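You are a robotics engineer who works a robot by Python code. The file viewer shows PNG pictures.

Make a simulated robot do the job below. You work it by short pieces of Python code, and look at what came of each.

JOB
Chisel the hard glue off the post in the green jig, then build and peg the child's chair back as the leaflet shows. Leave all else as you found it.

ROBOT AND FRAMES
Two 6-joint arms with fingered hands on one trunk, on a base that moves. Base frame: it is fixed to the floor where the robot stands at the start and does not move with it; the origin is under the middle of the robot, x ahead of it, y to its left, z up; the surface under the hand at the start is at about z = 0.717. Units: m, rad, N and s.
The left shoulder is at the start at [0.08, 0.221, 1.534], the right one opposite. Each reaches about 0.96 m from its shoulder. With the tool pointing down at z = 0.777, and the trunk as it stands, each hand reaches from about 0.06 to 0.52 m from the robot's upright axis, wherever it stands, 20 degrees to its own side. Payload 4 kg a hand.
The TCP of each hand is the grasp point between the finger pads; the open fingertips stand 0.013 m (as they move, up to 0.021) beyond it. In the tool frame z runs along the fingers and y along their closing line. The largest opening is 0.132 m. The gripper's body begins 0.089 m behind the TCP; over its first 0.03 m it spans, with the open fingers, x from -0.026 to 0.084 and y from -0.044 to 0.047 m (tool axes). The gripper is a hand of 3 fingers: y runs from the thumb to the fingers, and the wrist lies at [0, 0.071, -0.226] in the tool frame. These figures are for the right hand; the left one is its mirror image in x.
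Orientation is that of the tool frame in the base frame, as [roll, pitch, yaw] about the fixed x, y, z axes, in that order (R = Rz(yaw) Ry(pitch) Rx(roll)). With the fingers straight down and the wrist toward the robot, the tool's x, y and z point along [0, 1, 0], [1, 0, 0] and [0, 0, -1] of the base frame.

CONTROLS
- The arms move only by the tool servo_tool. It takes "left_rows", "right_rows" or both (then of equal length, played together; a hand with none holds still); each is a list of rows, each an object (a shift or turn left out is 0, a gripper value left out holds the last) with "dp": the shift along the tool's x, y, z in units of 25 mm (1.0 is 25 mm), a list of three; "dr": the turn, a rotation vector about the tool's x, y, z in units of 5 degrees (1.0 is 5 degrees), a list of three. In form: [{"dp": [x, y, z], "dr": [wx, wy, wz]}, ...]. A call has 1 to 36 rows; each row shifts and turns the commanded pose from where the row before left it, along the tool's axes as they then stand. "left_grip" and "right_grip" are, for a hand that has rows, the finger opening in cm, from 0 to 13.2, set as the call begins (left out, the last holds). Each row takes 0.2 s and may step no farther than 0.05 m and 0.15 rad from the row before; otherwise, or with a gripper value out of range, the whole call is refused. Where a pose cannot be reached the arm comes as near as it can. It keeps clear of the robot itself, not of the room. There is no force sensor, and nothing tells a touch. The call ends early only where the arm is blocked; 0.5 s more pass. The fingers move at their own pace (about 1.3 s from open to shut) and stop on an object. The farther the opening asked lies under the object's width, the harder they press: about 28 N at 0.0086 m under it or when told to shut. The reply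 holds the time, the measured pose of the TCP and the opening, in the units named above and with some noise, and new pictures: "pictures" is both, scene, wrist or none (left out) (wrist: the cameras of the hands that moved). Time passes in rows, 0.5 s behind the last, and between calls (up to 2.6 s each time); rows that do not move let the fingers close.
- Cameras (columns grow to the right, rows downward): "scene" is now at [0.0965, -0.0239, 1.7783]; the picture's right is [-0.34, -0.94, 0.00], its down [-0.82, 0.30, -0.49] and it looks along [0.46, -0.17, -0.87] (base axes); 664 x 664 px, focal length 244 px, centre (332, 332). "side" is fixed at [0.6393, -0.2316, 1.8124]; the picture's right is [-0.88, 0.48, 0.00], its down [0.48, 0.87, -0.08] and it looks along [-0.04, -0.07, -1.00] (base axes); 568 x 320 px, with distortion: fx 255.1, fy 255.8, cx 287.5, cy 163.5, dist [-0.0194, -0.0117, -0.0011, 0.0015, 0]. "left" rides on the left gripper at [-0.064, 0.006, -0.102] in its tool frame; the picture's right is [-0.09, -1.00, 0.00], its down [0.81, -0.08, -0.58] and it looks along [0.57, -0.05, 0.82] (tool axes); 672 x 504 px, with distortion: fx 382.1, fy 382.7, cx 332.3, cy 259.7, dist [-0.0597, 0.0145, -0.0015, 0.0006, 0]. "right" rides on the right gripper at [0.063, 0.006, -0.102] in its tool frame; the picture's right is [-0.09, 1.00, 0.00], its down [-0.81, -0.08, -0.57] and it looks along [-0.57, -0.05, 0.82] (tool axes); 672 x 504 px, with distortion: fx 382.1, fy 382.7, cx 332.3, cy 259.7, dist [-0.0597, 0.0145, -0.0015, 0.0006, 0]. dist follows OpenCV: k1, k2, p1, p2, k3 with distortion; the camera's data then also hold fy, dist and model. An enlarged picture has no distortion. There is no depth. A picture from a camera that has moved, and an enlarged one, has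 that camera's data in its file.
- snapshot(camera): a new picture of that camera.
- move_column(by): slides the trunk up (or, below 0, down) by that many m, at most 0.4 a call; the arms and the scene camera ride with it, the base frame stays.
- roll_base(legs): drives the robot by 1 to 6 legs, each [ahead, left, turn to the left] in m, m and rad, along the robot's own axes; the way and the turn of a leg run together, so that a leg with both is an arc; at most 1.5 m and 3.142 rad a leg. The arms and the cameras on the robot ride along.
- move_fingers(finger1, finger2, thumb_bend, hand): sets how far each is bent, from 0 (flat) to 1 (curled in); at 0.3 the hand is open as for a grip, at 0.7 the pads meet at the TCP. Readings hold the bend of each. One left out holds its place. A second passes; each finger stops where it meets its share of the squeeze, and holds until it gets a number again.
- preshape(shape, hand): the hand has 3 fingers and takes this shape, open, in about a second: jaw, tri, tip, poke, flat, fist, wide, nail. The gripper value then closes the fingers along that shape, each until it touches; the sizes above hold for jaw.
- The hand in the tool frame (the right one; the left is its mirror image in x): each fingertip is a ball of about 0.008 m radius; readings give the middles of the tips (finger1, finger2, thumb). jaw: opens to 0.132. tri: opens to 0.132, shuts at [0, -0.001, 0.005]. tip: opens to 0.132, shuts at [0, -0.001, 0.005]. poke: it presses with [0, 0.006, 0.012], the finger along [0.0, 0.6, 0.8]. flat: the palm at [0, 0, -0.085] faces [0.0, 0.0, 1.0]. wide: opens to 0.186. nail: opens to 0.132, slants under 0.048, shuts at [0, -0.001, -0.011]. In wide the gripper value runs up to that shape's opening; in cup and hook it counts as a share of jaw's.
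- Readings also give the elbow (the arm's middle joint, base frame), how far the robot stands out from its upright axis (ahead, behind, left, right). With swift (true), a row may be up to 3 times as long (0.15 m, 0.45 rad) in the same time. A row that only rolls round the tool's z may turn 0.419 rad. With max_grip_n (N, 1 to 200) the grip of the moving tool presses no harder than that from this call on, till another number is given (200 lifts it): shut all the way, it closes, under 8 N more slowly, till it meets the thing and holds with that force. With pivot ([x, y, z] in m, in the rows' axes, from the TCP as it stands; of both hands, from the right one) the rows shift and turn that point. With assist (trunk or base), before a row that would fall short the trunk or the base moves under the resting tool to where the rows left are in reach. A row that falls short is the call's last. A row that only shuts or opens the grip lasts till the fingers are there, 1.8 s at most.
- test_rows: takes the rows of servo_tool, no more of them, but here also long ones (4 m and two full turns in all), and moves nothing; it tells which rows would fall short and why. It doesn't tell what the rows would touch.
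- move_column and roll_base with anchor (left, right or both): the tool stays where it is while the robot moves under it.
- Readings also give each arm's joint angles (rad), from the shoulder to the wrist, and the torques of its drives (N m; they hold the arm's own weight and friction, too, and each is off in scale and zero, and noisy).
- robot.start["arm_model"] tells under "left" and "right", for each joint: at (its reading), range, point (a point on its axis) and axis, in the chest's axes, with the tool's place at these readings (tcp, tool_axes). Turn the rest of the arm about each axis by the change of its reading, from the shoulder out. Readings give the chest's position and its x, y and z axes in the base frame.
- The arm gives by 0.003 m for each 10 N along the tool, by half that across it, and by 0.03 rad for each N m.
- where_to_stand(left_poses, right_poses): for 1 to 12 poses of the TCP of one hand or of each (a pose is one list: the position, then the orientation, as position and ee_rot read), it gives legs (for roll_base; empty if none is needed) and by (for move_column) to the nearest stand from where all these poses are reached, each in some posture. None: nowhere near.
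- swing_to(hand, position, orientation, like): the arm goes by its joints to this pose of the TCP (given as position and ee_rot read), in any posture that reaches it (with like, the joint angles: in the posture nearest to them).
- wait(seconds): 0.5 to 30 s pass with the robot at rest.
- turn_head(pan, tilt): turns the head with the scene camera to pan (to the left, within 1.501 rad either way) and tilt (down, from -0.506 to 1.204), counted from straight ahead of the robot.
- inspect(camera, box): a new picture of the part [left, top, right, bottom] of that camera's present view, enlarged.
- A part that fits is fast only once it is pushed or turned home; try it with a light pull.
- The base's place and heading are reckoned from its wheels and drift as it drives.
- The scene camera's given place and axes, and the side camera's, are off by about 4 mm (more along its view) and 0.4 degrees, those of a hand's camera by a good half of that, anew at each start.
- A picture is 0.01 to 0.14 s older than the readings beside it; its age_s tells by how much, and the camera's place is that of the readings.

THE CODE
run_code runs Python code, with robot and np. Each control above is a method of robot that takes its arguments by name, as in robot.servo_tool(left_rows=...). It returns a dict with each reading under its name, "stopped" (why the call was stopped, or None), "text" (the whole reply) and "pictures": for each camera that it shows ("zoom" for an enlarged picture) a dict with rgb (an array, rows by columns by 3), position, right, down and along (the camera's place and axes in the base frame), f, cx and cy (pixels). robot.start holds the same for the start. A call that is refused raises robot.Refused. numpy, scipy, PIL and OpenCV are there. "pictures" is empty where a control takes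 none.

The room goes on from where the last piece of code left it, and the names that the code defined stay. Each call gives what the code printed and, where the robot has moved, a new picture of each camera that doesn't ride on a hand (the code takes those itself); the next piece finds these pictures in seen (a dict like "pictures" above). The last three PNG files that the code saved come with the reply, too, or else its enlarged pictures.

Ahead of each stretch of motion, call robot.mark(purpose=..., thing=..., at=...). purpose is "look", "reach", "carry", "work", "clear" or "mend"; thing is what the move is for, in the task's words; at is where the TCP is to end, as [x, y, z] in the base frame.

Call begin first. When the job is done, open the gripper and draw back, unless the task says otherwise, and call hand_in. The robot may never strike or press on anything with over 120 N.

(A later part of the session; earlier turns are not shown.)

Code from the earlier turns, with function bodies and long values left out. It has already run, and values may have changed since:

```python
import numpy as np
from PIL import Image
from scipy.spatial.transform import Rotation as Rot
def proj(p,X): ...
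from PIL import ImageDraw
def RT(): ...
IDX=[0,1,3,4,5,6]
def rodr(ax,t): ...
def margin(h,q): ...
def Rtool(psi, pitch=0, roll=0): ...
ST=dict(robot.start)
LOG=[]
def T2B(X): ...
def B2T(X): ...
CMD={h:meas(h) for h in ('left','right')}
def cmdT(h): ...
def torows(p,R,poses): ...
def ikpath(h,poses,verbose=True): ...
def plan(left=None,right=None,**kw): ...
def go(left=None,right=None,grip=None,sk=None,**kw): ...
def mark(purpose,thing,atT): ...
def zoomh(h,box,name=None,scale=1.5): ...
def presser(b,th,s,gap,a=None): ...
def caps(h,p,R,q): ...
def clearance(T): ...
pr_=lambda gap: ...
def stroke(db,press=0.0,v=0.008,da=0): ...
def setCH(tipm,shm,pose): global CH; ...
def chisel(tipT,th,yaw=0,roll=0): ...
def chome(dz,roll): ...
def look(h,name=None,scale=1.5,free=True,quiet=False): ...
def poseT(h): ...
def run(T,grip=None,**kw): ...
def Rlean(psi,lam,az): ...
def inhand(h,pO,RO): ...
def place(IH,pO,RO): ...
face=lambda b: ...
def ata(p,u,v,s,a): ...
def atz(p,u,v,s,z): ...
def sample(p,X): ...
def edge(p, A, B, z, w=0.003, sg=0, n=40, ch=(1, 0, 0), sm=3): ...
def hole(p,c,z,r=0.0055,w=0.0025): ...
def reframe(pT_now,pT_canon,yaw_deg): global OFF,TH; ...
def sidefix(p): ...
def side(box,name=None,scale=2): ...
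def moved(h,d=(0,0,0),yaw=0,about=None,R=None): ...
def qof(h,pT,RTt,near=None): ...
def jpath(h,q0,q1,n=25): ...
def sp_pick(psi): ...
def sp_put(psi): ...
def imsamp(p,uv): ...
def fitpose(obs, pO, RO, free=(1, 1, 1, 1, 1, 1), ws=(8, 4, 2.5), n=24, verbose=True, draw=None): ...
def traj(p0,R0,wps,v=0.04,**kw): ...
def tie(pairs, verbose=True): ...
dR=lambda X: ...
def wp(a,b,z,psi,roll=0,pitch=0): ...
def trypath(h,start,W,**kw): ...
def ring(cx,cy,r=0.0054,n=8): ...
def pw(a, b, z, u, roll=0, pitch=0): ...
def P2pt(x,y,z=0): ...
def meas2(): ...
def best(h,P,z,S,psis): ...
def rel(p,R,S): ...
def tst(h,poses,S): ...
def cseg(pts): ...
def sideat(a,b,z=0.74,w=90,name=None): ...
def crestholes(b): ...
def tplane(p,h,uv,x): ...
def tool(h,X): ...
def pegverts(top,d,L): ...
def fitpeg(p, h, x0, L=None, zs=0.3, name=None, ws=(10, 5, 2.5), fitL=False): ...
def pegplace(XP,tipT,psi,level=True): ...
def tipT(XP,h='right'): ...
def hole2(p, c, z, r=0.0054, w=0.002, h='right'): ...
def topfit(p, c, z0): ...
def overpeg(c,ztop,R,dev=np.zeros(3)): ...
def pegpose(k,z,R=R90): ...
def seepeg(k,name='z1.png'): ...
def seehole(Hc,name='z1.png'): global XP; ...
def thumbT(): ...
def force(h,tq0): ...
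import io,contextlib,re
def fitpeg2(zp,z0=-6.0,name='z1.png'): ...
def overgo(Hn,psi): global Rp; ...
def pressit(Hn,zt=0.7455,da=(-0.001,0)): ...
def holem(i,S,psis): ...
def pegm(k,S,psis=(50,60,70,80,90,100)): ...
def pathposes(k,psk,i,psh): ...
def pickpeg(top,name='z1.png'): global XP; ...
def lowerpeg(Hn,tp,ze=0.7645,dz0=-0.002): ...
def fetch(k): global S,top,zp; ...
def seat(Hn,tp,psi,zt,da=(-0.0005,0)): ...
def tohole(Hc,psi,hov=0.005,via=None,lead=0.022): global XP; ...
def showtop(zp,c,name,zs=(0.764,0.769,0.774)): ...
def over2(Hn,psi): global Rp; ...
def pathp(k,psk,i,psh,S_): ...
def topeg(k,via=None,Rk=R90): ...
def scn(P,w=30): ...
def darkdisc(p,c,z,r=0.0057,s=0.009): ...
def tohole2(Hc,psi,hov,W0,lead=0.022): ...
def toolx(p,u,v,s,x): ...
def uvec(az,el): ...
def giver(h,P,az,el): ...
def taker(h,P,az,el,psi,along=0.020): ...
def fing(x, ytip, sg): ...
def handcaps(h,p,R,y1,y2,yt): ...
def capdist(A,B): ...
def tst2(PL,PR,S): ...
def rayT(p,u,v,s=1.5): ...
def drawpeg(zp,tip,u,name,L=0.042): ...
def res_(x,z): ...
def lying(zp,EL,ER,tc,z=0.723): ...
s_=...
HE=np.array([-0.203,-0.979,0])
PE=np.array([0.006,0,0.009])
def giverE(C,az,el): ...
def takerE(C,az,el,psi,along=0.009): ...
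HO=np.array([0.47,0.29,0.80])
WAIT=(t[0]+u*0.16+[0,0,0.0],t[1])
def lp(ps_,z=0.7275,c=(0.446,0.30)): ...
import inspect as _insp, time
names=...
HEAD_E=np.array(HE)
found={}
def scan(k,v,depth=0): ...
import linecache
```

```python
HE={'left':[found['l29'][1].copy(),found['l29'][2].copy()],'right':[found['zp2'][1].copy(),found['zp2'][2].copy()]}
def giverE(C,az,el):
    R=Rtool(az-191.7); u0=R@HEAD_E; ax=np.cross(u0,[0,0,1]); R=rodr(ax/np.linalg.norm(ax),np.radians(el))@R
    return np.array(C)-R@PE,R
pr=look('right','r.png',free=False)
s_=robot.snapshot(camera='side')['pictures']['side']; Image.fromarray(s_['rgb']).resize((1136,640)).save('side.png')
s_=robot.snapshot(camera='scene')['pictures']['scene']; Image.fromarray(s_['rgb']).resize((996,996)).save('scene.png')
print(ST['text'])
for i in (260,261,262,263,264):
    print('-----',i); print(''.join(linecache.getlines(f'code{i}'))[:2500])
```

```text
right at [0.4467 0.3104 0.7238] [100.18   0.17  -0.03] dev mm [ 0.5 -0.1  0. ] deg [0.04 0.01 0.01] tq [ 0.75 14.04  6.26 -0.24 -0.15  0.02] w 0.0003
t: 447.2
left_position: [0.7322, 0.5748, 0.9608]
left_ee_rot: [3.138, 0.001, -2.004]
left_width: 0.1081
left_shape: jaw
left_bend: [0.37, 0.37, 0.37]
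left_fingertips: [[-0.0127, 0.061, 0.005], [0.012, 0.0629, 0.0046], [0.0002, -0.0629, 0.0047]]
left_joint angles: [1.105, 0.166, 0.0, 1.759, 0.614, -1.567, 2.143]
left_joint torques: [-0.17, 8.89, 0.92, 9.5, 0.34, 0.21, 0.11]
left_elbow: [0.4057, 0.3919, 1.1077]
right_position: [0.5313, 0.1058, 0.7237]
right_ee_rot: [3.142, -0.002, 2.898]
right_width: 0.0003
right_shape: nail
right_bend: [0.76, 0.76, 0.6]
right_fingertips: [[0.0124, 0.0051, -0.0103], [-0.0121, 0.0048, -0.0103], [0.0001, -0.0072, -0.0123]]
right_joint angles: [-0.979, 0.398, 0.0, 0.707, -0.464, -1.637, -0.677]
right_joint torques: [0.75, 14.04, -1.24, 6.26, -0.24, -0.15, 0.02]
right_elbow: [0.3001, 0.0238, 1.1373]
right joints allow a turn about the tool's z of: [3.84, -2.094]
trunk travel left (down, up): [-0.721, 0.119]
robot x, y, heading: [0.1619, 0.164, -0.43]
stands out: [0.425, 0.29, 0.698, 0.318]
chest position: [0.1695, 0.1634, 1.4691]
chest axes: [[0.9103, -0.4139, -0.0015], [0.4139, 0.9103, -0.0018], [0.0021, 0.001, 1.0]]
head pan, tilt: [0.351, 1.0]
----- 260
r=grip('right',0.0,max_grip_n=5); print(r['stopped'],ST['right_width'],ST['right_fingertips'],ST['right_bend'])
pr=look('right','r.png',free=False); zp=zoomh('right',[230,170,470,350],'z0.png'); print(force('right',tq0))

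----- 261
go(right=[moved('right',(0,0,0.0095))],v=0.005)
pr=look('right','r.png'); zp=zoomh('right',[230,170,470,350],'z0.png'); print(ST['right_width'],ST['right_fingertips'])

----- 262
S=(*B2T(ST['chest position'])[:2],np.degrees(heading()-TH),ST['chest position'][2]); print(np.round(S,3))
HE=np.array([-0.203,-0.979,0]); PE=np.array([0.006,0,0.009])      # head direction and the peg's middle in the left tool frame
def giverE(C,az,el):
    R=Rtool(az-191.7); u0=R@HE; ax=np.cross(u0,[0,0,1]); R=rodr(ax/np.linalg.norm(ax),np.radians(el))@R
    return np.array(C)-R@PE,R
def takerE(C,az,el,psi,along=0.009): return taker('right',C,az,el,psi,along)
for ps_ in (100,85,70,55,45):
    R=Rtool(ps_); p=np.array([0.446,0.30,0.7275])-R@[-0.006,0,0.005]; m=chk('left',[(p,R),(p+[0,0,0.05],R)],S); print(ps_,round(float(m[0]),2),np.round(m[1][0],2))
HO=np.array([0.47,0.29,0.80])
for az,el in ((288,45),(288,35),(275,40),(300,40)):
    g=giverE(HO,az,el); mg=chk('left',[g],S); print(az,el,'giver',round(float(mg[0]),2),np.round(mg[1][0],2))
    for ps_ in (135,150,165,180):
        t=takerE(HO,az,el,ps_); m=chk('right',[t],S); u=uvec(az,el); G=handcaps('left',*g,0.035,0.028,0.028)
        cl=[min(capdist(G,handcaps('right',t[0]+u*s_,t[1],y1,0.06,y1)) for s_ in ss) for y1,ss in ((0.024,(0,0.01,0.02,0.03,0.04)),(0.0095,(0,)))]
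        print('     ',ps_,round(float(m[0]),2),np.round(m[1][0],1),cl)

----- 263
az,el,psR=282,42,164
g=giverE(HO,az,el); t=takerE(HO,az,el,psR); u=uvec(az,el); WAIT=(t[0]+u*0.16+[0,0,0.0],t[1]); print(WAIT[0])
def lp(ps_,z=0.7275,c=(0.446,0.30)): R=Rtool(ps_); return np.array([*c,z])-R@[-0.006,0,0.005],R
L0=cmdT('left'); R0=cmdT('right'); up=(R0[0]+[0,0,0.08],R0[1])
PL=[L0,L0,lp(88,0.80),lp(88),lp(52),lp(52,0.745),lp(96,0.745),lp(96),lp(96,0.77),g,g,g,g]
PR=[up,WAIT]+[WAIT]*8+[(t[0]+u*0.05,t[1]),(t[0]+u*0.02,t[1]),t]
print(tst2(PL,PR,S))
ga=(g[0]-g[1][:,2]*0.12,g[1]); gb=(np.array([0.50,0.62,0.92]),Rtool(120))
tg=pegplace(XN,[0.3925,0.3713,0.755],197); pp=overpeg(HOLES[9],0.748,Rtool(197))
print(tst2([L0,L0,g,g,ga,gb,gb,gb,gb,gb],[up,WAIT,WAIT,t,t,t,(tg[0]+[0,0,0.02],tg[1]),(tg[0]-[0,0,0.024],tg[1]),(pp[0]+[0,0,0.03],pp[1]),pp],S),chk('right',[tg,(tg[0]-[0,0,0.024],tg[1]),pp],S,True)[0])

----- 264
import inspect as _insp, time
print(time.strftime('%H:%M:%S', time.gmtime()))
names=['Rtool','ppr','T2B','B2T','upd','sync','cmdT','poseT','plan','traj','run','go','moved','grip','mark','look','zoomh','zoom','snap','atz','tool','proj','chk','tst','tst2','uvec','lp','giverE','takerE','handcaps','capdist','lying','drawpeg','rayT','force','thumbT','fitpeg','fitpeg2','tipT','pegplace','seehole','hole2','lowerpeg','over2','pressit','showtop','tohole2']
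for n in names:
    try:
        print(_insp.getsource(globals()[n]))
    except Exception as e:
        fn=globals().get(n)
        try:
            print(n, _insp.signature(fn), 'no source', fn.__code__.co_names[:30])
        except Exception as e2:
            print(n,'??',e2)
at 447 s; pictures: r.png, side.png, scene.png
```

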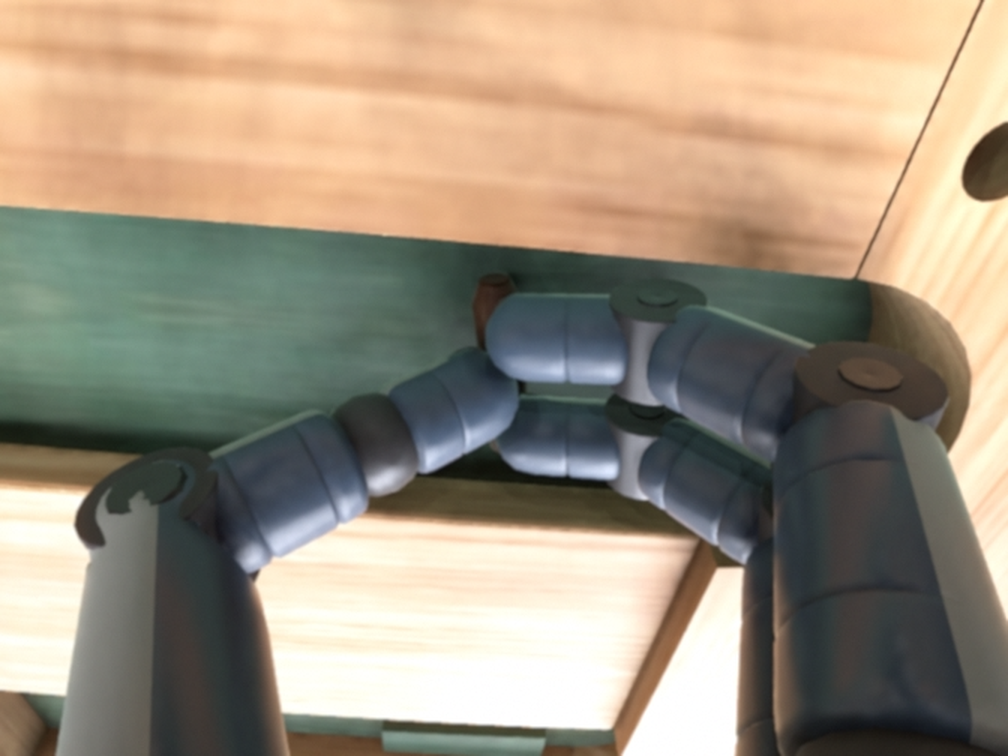

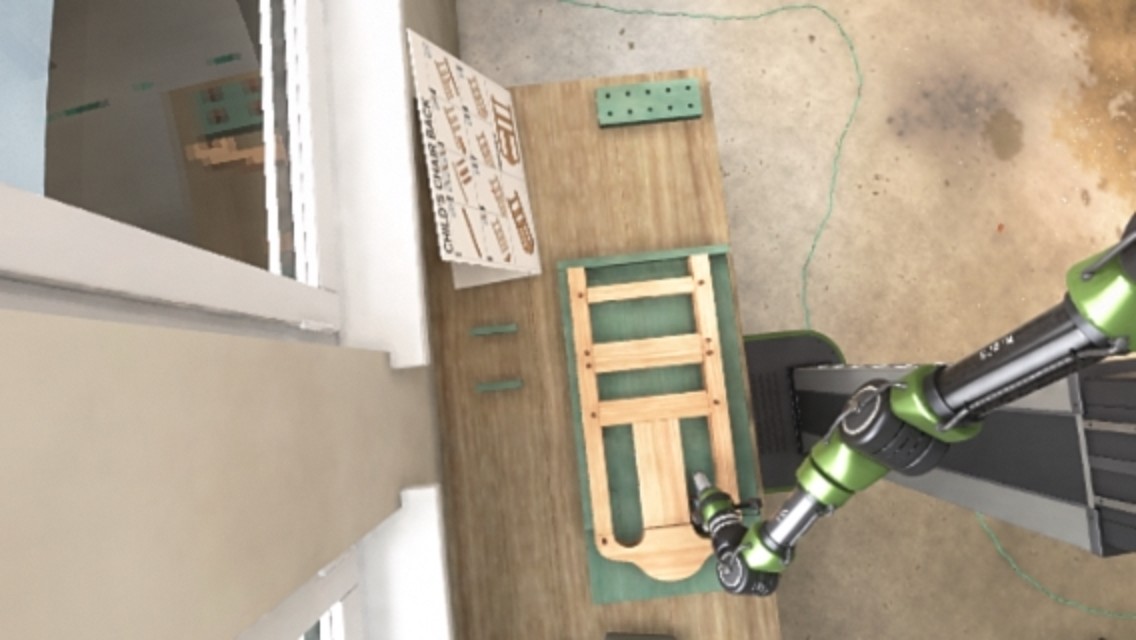

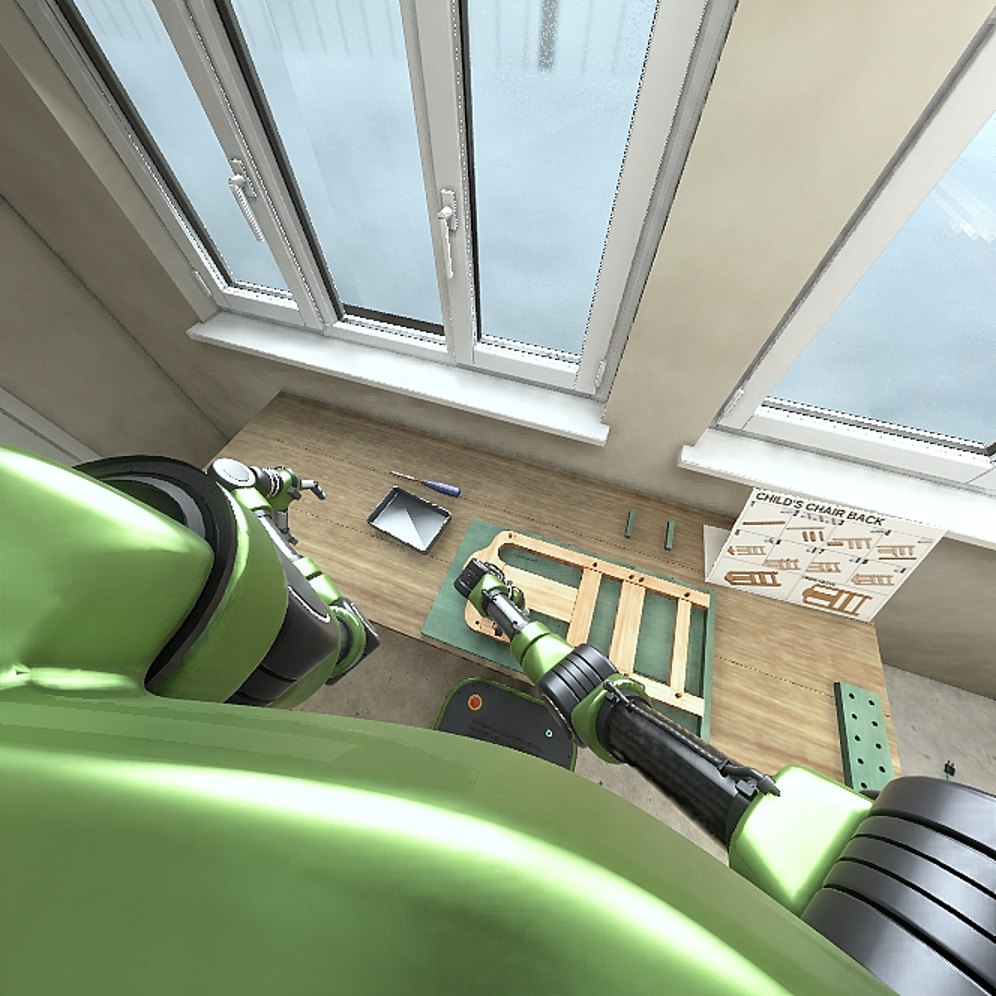

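```python
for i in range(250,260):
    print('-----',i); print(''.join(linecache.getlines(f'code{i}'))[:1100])
for r_ in LOG[-16:]:
    print(r_.get('t'),np.round(B2T(r_['right_position']),4),r_['right_shape'],r_['right_width'],r_['right_bend'],r_['right_fingertips'],np.array(r_['right_joint torques'])[IDX])
```

```text
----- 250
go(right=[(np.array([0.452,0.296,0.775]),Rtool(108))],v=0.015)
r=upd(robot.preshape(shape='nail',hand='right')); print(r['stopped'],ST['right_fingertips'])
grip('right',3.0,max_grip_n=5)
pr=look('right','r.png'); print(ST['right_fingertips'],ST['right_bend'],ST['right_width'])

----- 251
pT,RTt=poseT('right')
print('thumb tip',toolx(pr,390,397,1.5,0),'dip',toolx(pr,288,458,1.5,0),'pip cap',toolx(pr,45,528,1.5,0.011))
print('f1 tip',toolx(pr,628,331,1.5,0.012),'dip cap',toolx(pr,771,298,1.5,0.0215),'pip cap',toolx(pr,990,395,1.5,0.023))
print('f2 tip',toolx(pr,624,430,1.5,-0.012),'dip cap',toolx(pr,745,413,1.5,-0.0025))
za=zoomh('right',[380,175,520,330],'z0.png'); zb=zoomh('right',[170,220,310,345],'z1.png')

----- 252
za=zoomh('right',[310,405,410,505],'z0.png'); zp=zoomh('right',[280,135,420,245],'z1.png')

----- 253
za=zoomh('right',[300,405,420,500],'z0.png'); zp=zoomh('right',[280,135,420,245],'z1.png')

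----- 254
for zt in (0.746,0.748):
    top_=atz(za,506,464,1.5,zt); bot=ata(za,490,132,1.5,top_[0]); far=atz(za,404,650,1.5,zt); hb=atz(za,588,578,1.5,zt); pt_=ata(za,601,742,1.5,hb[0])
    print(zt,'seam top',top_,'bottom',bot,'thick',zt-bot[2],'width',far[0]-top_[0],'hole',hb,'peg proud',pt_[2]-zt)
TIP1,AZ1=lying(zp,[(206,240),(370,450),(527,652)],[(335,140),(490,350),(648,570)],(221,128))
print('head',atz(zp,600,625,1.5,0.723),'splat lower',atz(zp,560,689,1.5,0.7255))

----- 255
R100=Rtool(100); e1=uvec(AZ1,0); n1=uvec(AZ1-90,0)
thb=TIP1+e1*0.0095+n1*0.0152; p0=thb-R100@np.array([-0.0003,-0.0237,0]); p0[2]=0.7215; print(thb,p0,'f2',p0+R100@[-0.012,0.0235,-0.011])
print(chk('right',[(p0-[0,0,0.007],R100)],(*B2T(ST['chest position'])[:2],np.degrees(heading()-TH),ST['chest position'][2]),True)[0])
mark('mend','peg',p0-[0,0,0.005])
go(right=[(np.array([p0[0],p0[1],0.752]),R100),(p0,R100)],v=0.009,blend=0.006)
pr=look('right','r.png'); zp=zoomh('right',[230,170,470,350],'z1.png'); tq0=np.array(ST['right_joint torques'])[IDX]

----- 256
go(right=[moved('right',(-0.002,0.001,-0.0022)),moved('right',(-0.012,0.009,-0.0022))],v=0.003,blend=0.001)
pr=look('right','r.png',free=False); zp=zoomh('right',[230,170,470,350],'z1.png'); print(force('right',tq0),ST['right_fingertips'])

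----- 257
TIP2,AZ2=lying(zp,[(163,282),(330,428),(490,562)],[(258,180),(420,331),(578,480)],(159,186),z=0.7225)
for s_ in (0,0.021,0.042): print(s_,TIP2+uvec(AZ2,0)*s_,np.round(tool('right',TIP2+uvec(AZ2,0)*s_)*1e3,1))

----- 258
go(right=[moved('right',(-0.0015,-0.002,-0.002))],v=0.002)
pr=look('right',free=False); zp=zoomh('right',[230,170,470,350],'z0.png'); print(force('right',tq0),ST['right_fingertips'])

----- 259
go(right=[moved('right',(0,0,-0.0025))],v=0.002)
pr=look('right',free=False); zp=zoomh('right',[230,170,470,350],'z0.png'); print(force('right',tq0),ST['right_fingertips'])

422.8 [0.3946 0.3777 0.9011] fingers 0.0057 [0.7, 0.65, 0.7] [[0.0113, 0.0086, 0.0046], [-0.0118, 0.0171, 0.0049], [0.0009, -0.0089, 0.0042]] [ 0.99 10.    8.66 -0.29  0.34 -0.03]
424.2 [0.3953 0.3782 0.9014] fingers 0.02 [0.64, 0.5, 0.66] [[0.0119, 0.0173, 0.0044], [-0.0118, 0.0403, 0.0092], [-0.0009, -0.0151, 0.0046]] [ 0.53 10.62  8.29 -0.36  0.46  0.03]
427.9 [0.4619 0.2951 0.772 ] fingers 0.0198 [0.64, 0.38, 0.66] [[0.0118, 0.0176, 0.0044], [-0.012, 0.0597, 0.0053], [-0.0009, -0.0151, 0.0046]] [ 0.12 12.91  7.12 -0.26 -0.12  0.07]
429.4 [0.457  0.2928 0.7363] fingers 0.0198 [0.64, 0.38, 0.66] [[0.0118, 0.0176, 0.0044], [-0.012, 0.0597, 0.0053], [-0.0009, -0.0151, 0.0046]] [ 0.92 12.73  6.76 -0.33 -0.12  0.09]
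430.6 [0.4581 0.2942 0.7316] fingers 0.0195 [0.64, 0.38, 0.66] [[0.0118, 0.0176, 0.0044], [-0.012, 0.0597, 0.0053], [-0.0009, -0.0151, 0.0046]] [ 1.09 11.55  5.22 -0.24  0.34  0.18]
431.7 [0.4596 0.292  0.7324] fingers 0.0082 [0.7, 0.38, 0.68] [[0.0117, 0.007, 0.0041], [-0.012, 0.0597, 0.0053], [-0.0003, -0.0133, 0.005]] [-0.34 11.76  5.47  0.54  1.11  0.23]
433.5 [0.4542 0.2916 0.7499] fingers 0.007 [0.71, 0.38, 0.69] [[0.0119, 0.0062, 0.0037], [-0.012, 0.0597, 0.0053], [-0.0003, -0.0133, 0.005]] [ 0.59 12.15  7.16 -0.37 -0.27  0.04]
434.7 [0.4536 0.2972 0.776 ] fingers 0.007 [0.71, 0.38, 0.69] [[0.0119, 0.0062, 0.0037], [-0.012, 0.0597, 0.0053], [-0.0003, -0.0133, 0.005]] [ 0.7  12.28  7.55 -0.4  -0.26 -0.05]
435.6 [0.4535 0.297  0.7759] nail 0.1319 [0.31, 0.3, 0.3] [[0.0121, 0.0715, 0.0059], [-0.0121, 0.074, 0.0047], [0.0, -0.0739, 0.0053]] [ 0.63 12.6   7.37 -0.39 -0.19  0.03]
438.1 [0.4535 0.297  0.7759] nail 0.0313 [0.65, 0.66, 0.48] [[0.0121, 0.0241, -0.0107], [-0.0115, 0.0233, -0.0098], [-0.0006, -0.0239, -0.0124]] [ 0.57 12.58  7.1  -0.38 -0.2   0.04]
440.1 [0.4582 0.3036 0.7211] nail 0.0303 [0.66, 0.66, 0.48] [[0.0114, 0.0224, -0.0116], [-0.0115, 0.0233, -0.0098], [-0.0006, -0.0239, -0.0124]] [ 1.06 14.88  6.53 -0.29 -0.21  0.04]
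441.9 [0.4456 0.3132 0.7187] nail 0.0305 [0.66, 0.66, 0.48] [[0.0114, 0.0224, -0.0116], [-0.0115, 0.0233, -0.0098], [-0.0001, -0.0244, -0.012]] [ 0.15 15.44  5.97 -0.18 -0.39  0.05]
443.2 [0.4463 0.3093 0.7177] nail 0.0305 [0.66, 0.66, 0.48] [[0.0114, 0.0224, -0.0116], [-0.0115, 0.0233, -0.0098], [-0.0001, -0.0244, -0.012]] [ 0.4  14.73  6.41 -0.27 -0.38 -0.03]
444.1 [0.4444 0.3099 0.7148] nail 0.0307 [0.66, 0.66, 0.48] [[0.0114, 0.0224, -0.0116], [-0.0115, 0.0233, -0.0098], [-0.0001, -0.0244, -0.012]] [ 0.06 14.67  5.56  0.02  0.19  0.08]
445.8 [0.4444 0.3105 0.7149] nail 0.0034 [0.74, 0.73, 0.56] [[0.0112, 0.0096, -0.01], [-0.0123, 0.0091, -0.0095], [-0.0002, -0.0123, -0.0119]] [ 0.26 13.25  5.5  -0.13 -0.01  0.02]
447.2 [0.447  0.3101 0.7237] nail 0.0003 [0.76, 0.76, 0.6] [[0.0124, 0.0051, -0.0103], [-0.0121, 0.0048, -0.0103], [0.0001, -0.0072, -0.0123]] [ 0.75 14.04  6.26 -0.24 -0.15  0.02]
at 447 s; pictures: none, as the robot has not moved
```

```python
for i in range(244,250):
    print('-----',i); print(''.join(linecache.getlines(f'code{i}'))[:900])
last=None
for r_ in LOG:
    if r_.get('t',0)>300 and 'right_fingertips' in r_:
        F=np.array(r_['right_fingertips']); d=np.linalg.norm(F[0]-F[2])*1e3
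        key=(r_['right_shape'],round(d))
        if key!=last and d<30: print(r_['t'],r_['right_shape'],r_['right_bend'],np.round(F[[0,2]]*1e3,1).tolist(),round(d,1))
        last=key
```

```text
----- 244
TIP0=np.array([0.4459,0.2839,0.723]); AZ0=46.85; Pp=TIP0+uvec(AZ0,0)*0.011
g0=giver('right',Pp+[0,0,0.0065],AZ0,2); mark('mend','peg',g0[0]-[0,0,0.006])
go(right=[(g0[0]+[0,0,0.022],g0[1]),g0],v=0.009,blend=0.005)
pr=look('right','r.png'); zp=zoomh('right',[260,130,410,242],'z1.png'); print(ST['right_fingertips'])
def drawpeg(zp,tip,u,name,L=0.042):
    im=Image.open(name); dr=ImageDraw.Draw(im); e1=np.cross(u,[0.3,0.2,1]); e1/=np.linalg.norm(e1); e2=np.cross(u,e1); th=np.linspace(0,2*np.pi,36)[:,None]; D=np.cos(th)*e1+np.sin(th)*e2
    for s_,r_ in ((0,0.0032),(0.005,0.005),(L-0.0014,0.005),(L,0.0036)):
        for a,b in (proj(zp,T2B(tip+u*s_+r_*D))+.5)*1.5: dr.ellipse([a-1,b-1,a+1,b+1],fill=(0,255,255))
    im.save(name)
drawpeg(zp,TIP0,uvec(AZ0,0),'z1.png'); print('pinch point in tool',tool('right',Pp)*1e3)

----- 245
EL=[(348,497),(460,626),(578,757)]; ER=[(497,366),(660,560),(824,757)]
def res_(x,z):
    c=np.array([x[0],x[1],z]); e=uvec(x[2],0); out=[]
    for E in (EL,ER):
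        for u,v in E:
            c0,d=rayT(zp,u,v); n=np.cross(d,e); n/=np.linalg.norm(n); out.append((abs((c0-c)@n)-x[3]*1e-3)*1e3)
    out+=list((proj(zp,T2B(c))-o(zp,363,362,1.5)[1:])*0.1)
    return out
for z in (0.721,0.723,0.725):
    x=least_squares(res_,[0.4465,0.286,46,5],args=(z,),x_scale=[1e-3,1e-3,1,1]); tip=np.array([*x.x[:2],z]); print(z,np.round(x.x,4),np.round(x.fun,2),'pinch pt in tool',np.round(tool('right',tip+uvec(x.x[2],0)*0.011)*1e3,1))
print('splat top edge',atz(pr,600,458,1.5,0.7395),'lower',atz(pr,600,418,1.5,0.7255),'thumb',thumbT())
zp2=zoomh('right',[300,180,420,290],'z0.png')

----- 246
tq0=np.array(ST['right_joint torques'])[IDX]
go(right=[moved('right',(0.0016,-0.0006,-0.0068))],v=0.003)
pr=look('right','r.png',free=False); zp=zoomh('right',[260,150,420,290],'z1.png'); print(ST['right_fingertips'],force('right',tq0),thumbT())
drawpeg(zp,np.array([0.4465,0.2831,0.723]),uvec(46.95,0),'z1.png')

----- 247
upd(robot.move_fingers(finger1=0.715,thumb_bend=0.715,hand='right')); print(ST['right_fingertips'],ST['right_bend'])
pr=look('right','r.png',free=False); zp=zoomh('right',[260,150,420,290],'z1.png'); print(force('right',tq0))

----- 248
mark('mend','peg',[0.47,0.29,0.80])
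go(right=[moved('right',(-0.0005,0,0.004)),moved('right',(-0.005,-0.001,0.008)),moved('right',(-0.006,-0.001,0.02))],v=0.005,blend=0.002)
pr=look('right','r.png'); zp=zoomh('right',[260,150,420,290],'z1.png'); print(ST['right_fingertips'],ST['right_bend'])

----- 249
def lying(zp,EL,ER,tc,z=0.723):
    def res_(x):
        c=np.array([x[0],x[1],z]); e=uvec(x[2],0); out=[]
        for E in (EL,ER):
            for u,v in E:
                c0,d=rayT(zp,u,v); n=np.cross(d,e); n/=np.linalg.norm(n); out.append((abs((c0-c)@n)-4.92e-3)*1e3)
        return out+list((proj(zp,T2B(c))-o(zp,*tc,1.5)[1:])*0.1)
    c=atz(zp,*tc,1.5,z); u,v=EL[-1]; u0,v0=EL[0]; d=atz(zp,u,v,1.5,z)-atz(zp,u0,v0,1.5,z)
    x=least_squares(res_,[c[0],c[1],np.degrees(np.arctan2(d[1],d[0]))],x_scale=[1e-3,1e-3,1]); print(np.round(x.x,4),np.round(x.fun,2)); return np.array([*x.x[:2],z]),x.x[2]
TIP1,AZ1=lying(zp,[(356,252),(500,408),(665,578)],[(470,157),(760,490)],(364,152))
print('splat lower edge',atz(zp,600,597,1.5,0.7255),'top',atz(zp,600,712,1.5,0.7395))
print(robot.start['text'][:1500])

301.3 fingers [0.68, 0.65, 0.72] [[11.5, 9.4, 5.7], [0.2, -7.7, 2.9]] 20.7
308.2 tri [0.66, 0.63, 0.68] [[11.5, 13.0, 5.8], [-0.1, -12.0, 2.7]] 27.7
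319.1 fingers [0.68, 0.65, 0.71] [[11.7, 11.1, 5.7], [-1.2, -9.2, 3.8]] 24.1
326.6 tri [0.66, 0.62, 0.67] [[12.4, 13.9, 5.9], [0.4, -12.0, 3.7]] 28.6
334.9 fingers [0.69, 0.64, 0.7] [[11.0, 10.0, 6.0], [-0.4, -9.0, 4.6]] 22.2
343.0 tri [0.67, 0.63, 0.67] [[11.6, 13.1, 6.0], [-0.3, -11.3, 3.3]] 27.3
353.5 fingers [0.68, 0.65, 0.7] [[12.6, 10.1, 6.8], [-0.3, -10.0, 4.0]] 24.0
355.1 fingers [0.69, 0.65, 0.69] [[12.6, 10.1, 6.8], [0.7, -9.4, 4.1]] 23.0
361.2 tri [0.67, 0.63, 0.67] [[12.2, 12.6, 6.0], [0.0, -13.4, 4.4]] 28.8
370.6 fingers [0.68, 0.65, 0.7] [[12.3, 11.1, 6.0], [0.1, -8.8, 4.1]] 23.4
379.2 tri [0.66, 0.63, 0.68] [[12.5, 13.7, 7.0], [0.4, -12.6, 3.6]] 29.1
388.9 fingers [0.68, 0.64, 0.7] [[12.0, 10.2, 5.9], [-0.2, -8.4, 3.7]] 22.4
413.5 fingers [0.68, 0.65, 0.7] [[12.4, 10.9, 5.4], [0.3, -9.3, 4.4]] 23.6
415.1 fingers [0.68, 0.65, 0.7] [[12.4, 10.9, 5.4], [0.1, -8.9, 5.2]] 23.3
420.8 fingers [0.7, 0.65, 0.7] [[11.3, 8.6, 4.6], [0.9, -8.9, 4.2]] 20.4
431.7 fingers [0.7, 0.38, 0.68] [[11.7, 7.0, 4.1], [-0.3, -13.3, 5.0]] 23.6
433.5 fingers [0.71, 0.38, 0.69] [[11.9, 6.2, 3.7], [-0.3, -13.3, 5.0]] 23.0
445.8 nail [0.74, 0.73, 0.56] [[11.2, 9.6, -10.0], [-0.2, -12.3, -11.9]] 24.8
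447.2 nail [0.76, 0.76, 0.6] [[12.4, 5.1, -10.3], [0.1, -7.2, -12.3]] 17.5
at 447 s; pictures: none, as the robot has not moved
```

```python
zp=zoomh('right',[260,170,420,320],'z0.png')
```

```text
at 447 s; pictures: z0.png
```

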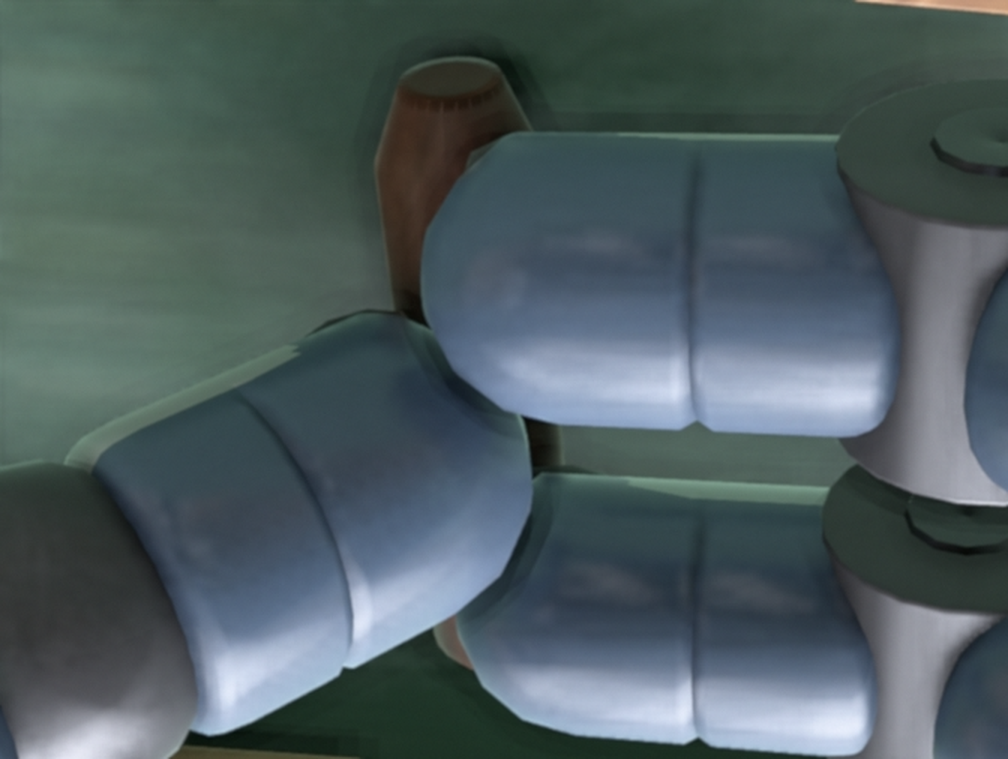

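```python
R0=cmdT('right'); L0=cmdT('left')
CP=np.array([0.447,0.309])
hv=lp(88,0.80,(0.4455,0.309))
PLw=[(np.array([0.445,0.55,0.92]),Rtool(130)),(np.array([*hv[0][:2],0.85])+[0,0.03,0],Rtool(95)),hv]
PRw=[(R0[0]+[0,0,0.07],R0[1]),WAIT]
T=plan(PLw,PRw,v=0.04,blend=0.03)
print(len(T['left']))
for (pl,Rl),(pr_,Rr) in zip(T['left'],T['right']):
    A=handcaps('left',B2T(pl),RT().T@Rl,0.063,0.063,0.063); B_=handcaps('right',B2T(pr_),RT().T@Rr,0.01,0.01,0.01)
    print(np.round(B2T(pl),3),np.round(B2T(pr_),3),capdist(A,B_))
for h in T:
    qs=ikpath(h,T[h],False); print(h,None if qs is None else round(min(margin(h,x).min() for x in qs),2))
print(robot.test_rows(**{h+'_rows':torows(*CMD[h],T[h]) for h in T})['text'][:300])
```

```text
16
[0.441 0.805 0.959] [0.446 0.31  0.737] (0.4373, 3, 9)
[0.441 0.775 0.954] [0.446 0.31  0.764] (0.4001, 6, 9)
[0.442 0.737 0.949] [0.448 0.305 0.796] (0.3598, 6, 9)
[0.443 0.7   0.943] [0.452 0.294 0.808] (0.3334, 7, 9)
[0.443 0.662 0.937] [0.456 0.283 0.818] (0.3031, 6, 5)
[0.444 0.625 0.931] [0.461 0.272 0.828] (0.2713, 6, 5)
[0.444 0.587 0.926] [0.465 0.26  0.838] (0.241, 6, 5)
[0.445 0.55  0.919] [0.469 0.249 0.848] (0.2125, 6, 5)
[0.444 0.513 0.908] [0.473 0.238 0.858] (0.1858, 7, 5)
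[0.443 0.477 0.896] [0.477 0.226 0.869] (0.1605, 7, 4)
[0.442 0.441 0.884] [0.482 0.215 0.879] (0.1343, 8, 4)
[0.441 0.405 0.872] [0.486 0.204 0.889] (0.1086, 8, 3)
[0.44  0.369 0.86 ] [0.49  0.193 0.899] (0.0851, 8, 3)
[0.44  0.336 0.842] [0.494 0.181 0.909] (0.0751, 8, 3)
[0.44  0.318 0.818] [0.497 0.172 0.917] (0.0793, 9, 3)
[0.44  0.309 0.805] [0.499 0.168 0.921] (0.077, 9, 3)
left 0.28
right 0.15
every row is in reach
left fingertips at the last pose, as now bent (base frame): [[0.562, 0.157, 0.801], [0.54, 0.169, 0.801], [0.496, 0.051, 0.802]]
right fingertips at the last pose, as now bent (base frame): [[0.505, -0.056, 0.922], [0.519, -0.044, 0.938], [0.522, -0.057, 0.927]]
at 447 s; pictures: scene, side
```

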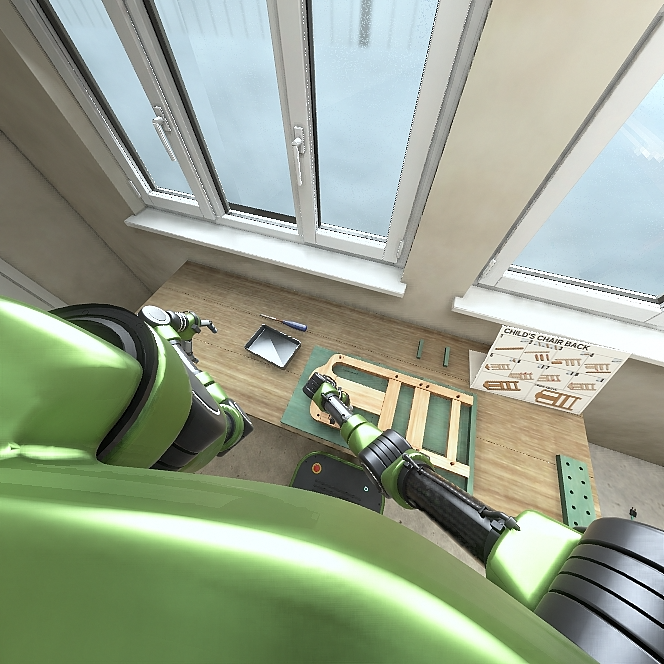

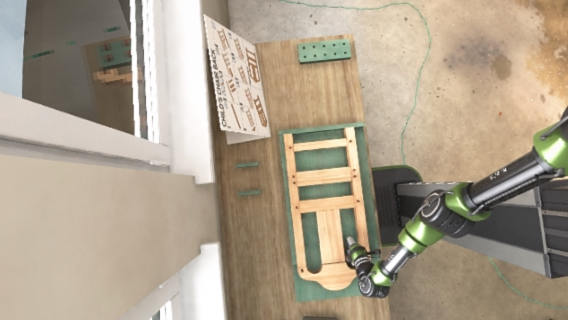

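```python
mark('mend','peg',hv[0])
r=run(T,grip={'left':3.2})
pl=look('left','l.png'); zp=zoomh('left',[270,60,430,260],'z1.png'); print(ST['left_fingertips'],ST['left_bend'])
pr=look('right')
```

```text
left at [0.4376 0.3083 0.8055] [88.05 -0.24  0.09] dev mm [-1.9 -0.9  0.5] deg [-0.1  -0.24  0.05] tq [0.52 2.33 9.71 0.44 0.01 0.03] w 0.0311
[[-0.0121, 0.0232, 0.0051], [0.012, 0.0237, 0.0054], [0.0002, -0.0249, 0.0041]] [0.6, 0.61, 0.61]
  right at [0.4964 0.1665 0.9218] [153.51 -41.32 -27.17] dev mm [-2.7 -1.4  1.1] deg [ 0.16 -0.39 -0.26] tq [1.06 4.69 8.24 0.57 0.56 0.19] w 0.0003
at 451 s; pictures: scene, side, l.png, z1.png
```

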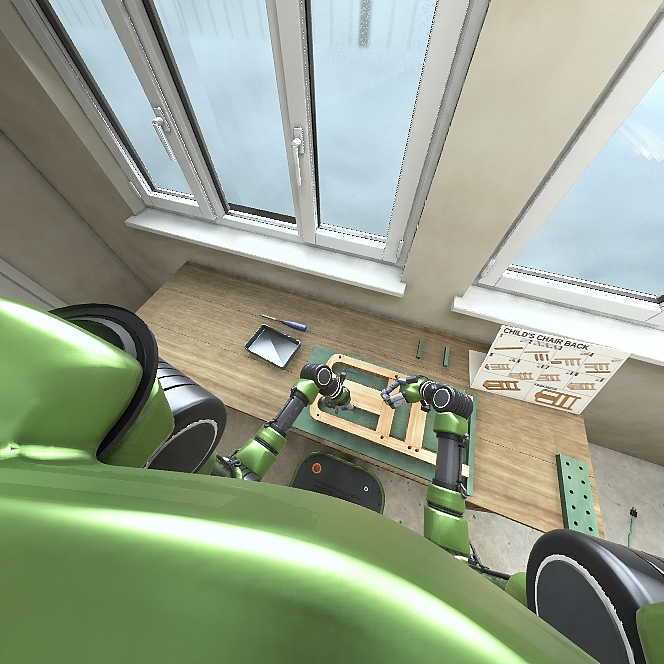

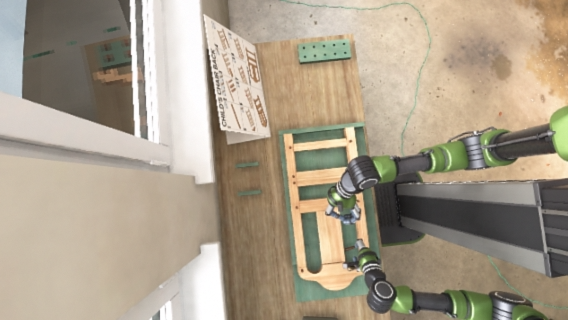

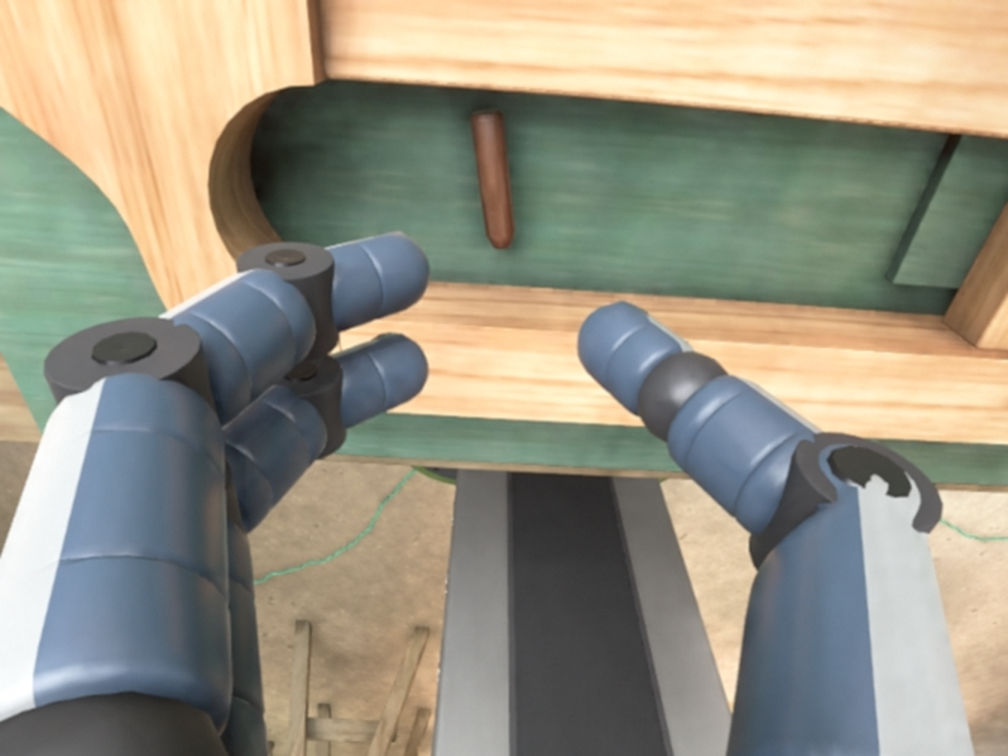

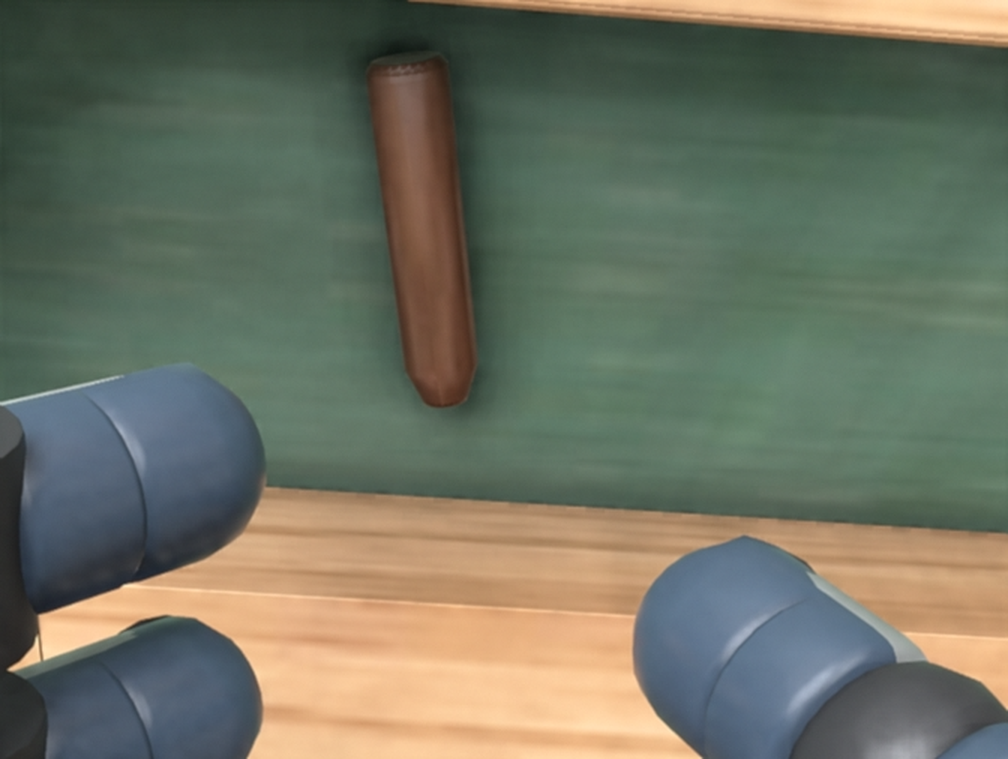

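```python
from scipy.ndimage import gaussian_filter, map_coordinates
from scipy.spatial import ConvexHull
from scipy.optimize import minimize
def pegpts(c,u,L=0.042):
    e1=np.cross(u,[0.3,0.2,1]); e1/=np.linalg.norm(e1); e2=np.cross(u,e1); th=np.linspace(0,2*np.pi,48,endpoint=False)[:,None]; D=np.cos(th)*e1+np.sin(th)*e2
    return np.concatenate([np.array(c)+u*(s_-L/2)+r_*D for s_,r_ in ((0,0.00315),(0.005,0.00492),(L-0.0014,0.00492),(L,0.0036))])
def outline(zp,c,u,n=160):
    Q=proj(zp,T2B(pegpts(c,u))); H=Q[ConvexHull(Q).vertices]; H=np.r_[H,H[:1]]; s=np.r_[0,np.cumsum(np.linalg.norm(np.diff(H,axis=0),axis=1))]
    t=np.linspace(0,s[-1],n,endpoint=False); P=np.c_[np.interp(t,s,H[:,0]),np.interp(t,s,H[:,1])]
    d=np.roll(P,-1,0)-np.roll(P,1,0); N=np.c_[d[:,1],-d[:,0]]; N/=np.linalg.norm(N,axis=1)[:,None]
    N*=np.sign(((P-P.mean(0))*N).sum(1))[:,None]; return P,N
def brown(zp):
    I=zp['rgb'].astype(float)+6; return gaussian_filter(np.clip(np.log(I[...,0]/I[...,1]),-0.15,0.25),1.0)
def fitly(zp,c0,az0,z=0.7222,name=None,span=(0.006,14),freez=False):
    Bn=brown(zp)
    def sc(x,w):
        P,N=outline(zp,[x[0]*1e-3,x[1]*1e-3,x[3]*1e-3 if freez else z],uvec(x[2],0))
        g=lambda Q: map_coordinates(Bn,[Q[:,1],Q[:,0]],order=1,mode='nearest')
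        return -np.mean([(g(P-N*w_)-g(P+N*w_)).mean() for w_ in (w,w/2)])
    G=[(c0[0]*1e3+i,c0[1]*1e3+j,az0+k,z*1e3) for i in np.arange(-span[0]*1e3,span[0]*1e3+.1,2) for j in np.arange(-span[0]*1e3,span[0]*1e3+.1,2) for k in np.arange(-span[1],span[1]+.1,7)]
    x=np.array(min(G,key=lambda x:sc(x,20)))
    for w in (14,7,4): x=minimize(sc,x,args=(w,),method='Nelder-Mead',options={'initial_simplex':x+np.r_[np.zeros((1,4)),np.diag([.6,.6,2,.6])],'xatol':.02,'fatol':1e-5}).x
    c=np.array([x[0]*1e-3,x[1]*1e-3,x[3]*1e-3 if freez else z]); print(' peg centre',np.round(c,4),'head az',round(x[2],1),'score',round(-sc(x,4),3))
    if name:
        im=Image.open(name); dr=ImageDraw.Draw(im)
        for a,b in (outline(zp,c,uvec(x[2],0))[0]+.5)*1.5: dr.ellipse([a-1,b-1,a+1,b+1],fill=(0,255,255))
        im.save(name)
    return c,x[2]
CP,AZP=fitly(zp,[0.447,0.309],10,name='z1.png',span=(0.008,14))
fitly(zp,CP,AZP,freez=True,span=(0.0,0))
print('post top edge',atz(zp,500,606,1.5,0.748),'post foot',atz(zp,500,502,1.5,0.7175),'splat',atz(zp,700,21,1.5,0.7395))
print('arch',atz(pl,209,175,1.5,0.748),atz(pl,252,165,1.5,0.718),'block',atz(pl,893,283,1.5,0.7175),atz(pl,955,135,1.5,0.7255))
```

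```text
peg centre [0.4481 0.3106 0.7222] head az 10.1 score 0.345
 peg centre [0.4471 0.3105 0.7194] head az 10.1 score 0.351
post top edge [0.4105 0.2991 0.748 ] post foot [0.4108 0.2979 0.7175] splat [0.4769 0.2832 0.7395]
arch [0.4533 0.3889 0.748 ] [0.4487 0.3886 0.718 ] block [0.4214 0.1631 0.7175] [0.4734 0.1716 0.7255]
at 451 s; pictures: z1.png
```

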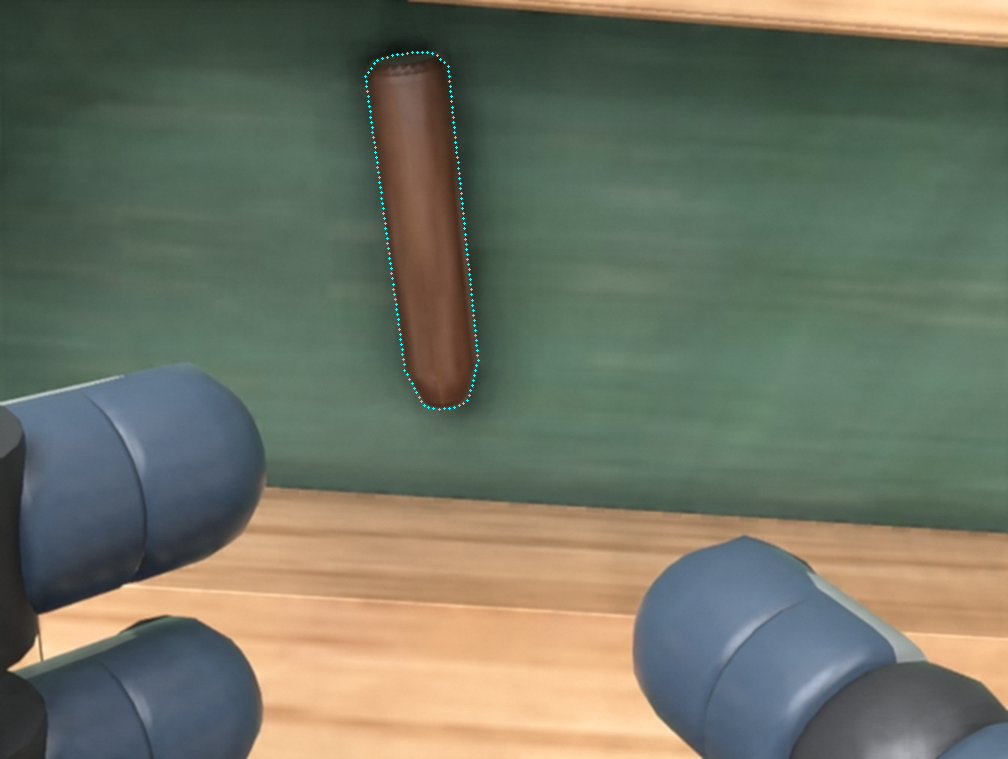

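```python
g=lp(82,0.7290,(0.4472,0.3105)); mark('mend','peg',g[0])
go(left=[(g[0]+[0,0,0.025],g[1]),g],v=0.014,blend=0.008)
pl=look('left','l.png'); zp=zoomh('left',[250,150,430,300],'z1.png'); tqL=np.array(ST['left_joint torques'])[IDX]
def tipsT(h):
    pT,RTt=poseT(h); return np.round(pT+np.array(ST[h+'_fingertips'])@RTt.T,4)
print(tipsT('left'))
CP,AZP=fitly(zp,CP,AZP,name='z1.png',span=(0.002,0)); print('peg in tool',tool('left',CP)*1e3)
fitly(zp,CP,AZP,freez=True,span=(0.0,0))
```

```text
left at [0.4443 0.3113 0.7357] [82.34  0.07  0.14] dev mm [ 3.1 -0.1  1.7] deg [-0.12  0.09  0.34] tq [ 0.03  3.74  8.34  0.5  -0.02  0.07] w 0.0311
[[0.4589 0.3326 0.7303]
 [0.4351 0.3364 0.73  ]
 [0.4403 0.2866 0.7314]]
 peg centre [0.4484 0.311  0.7222] head az 9.9 score 0.247
peg in tool [-4.559   0.3606 13.2317]
 peg centre [0.4461 0.311  0.7188] head az 10.1 score 0.269
at 453 s; pictures: scene, side, l.png, z1.png
```

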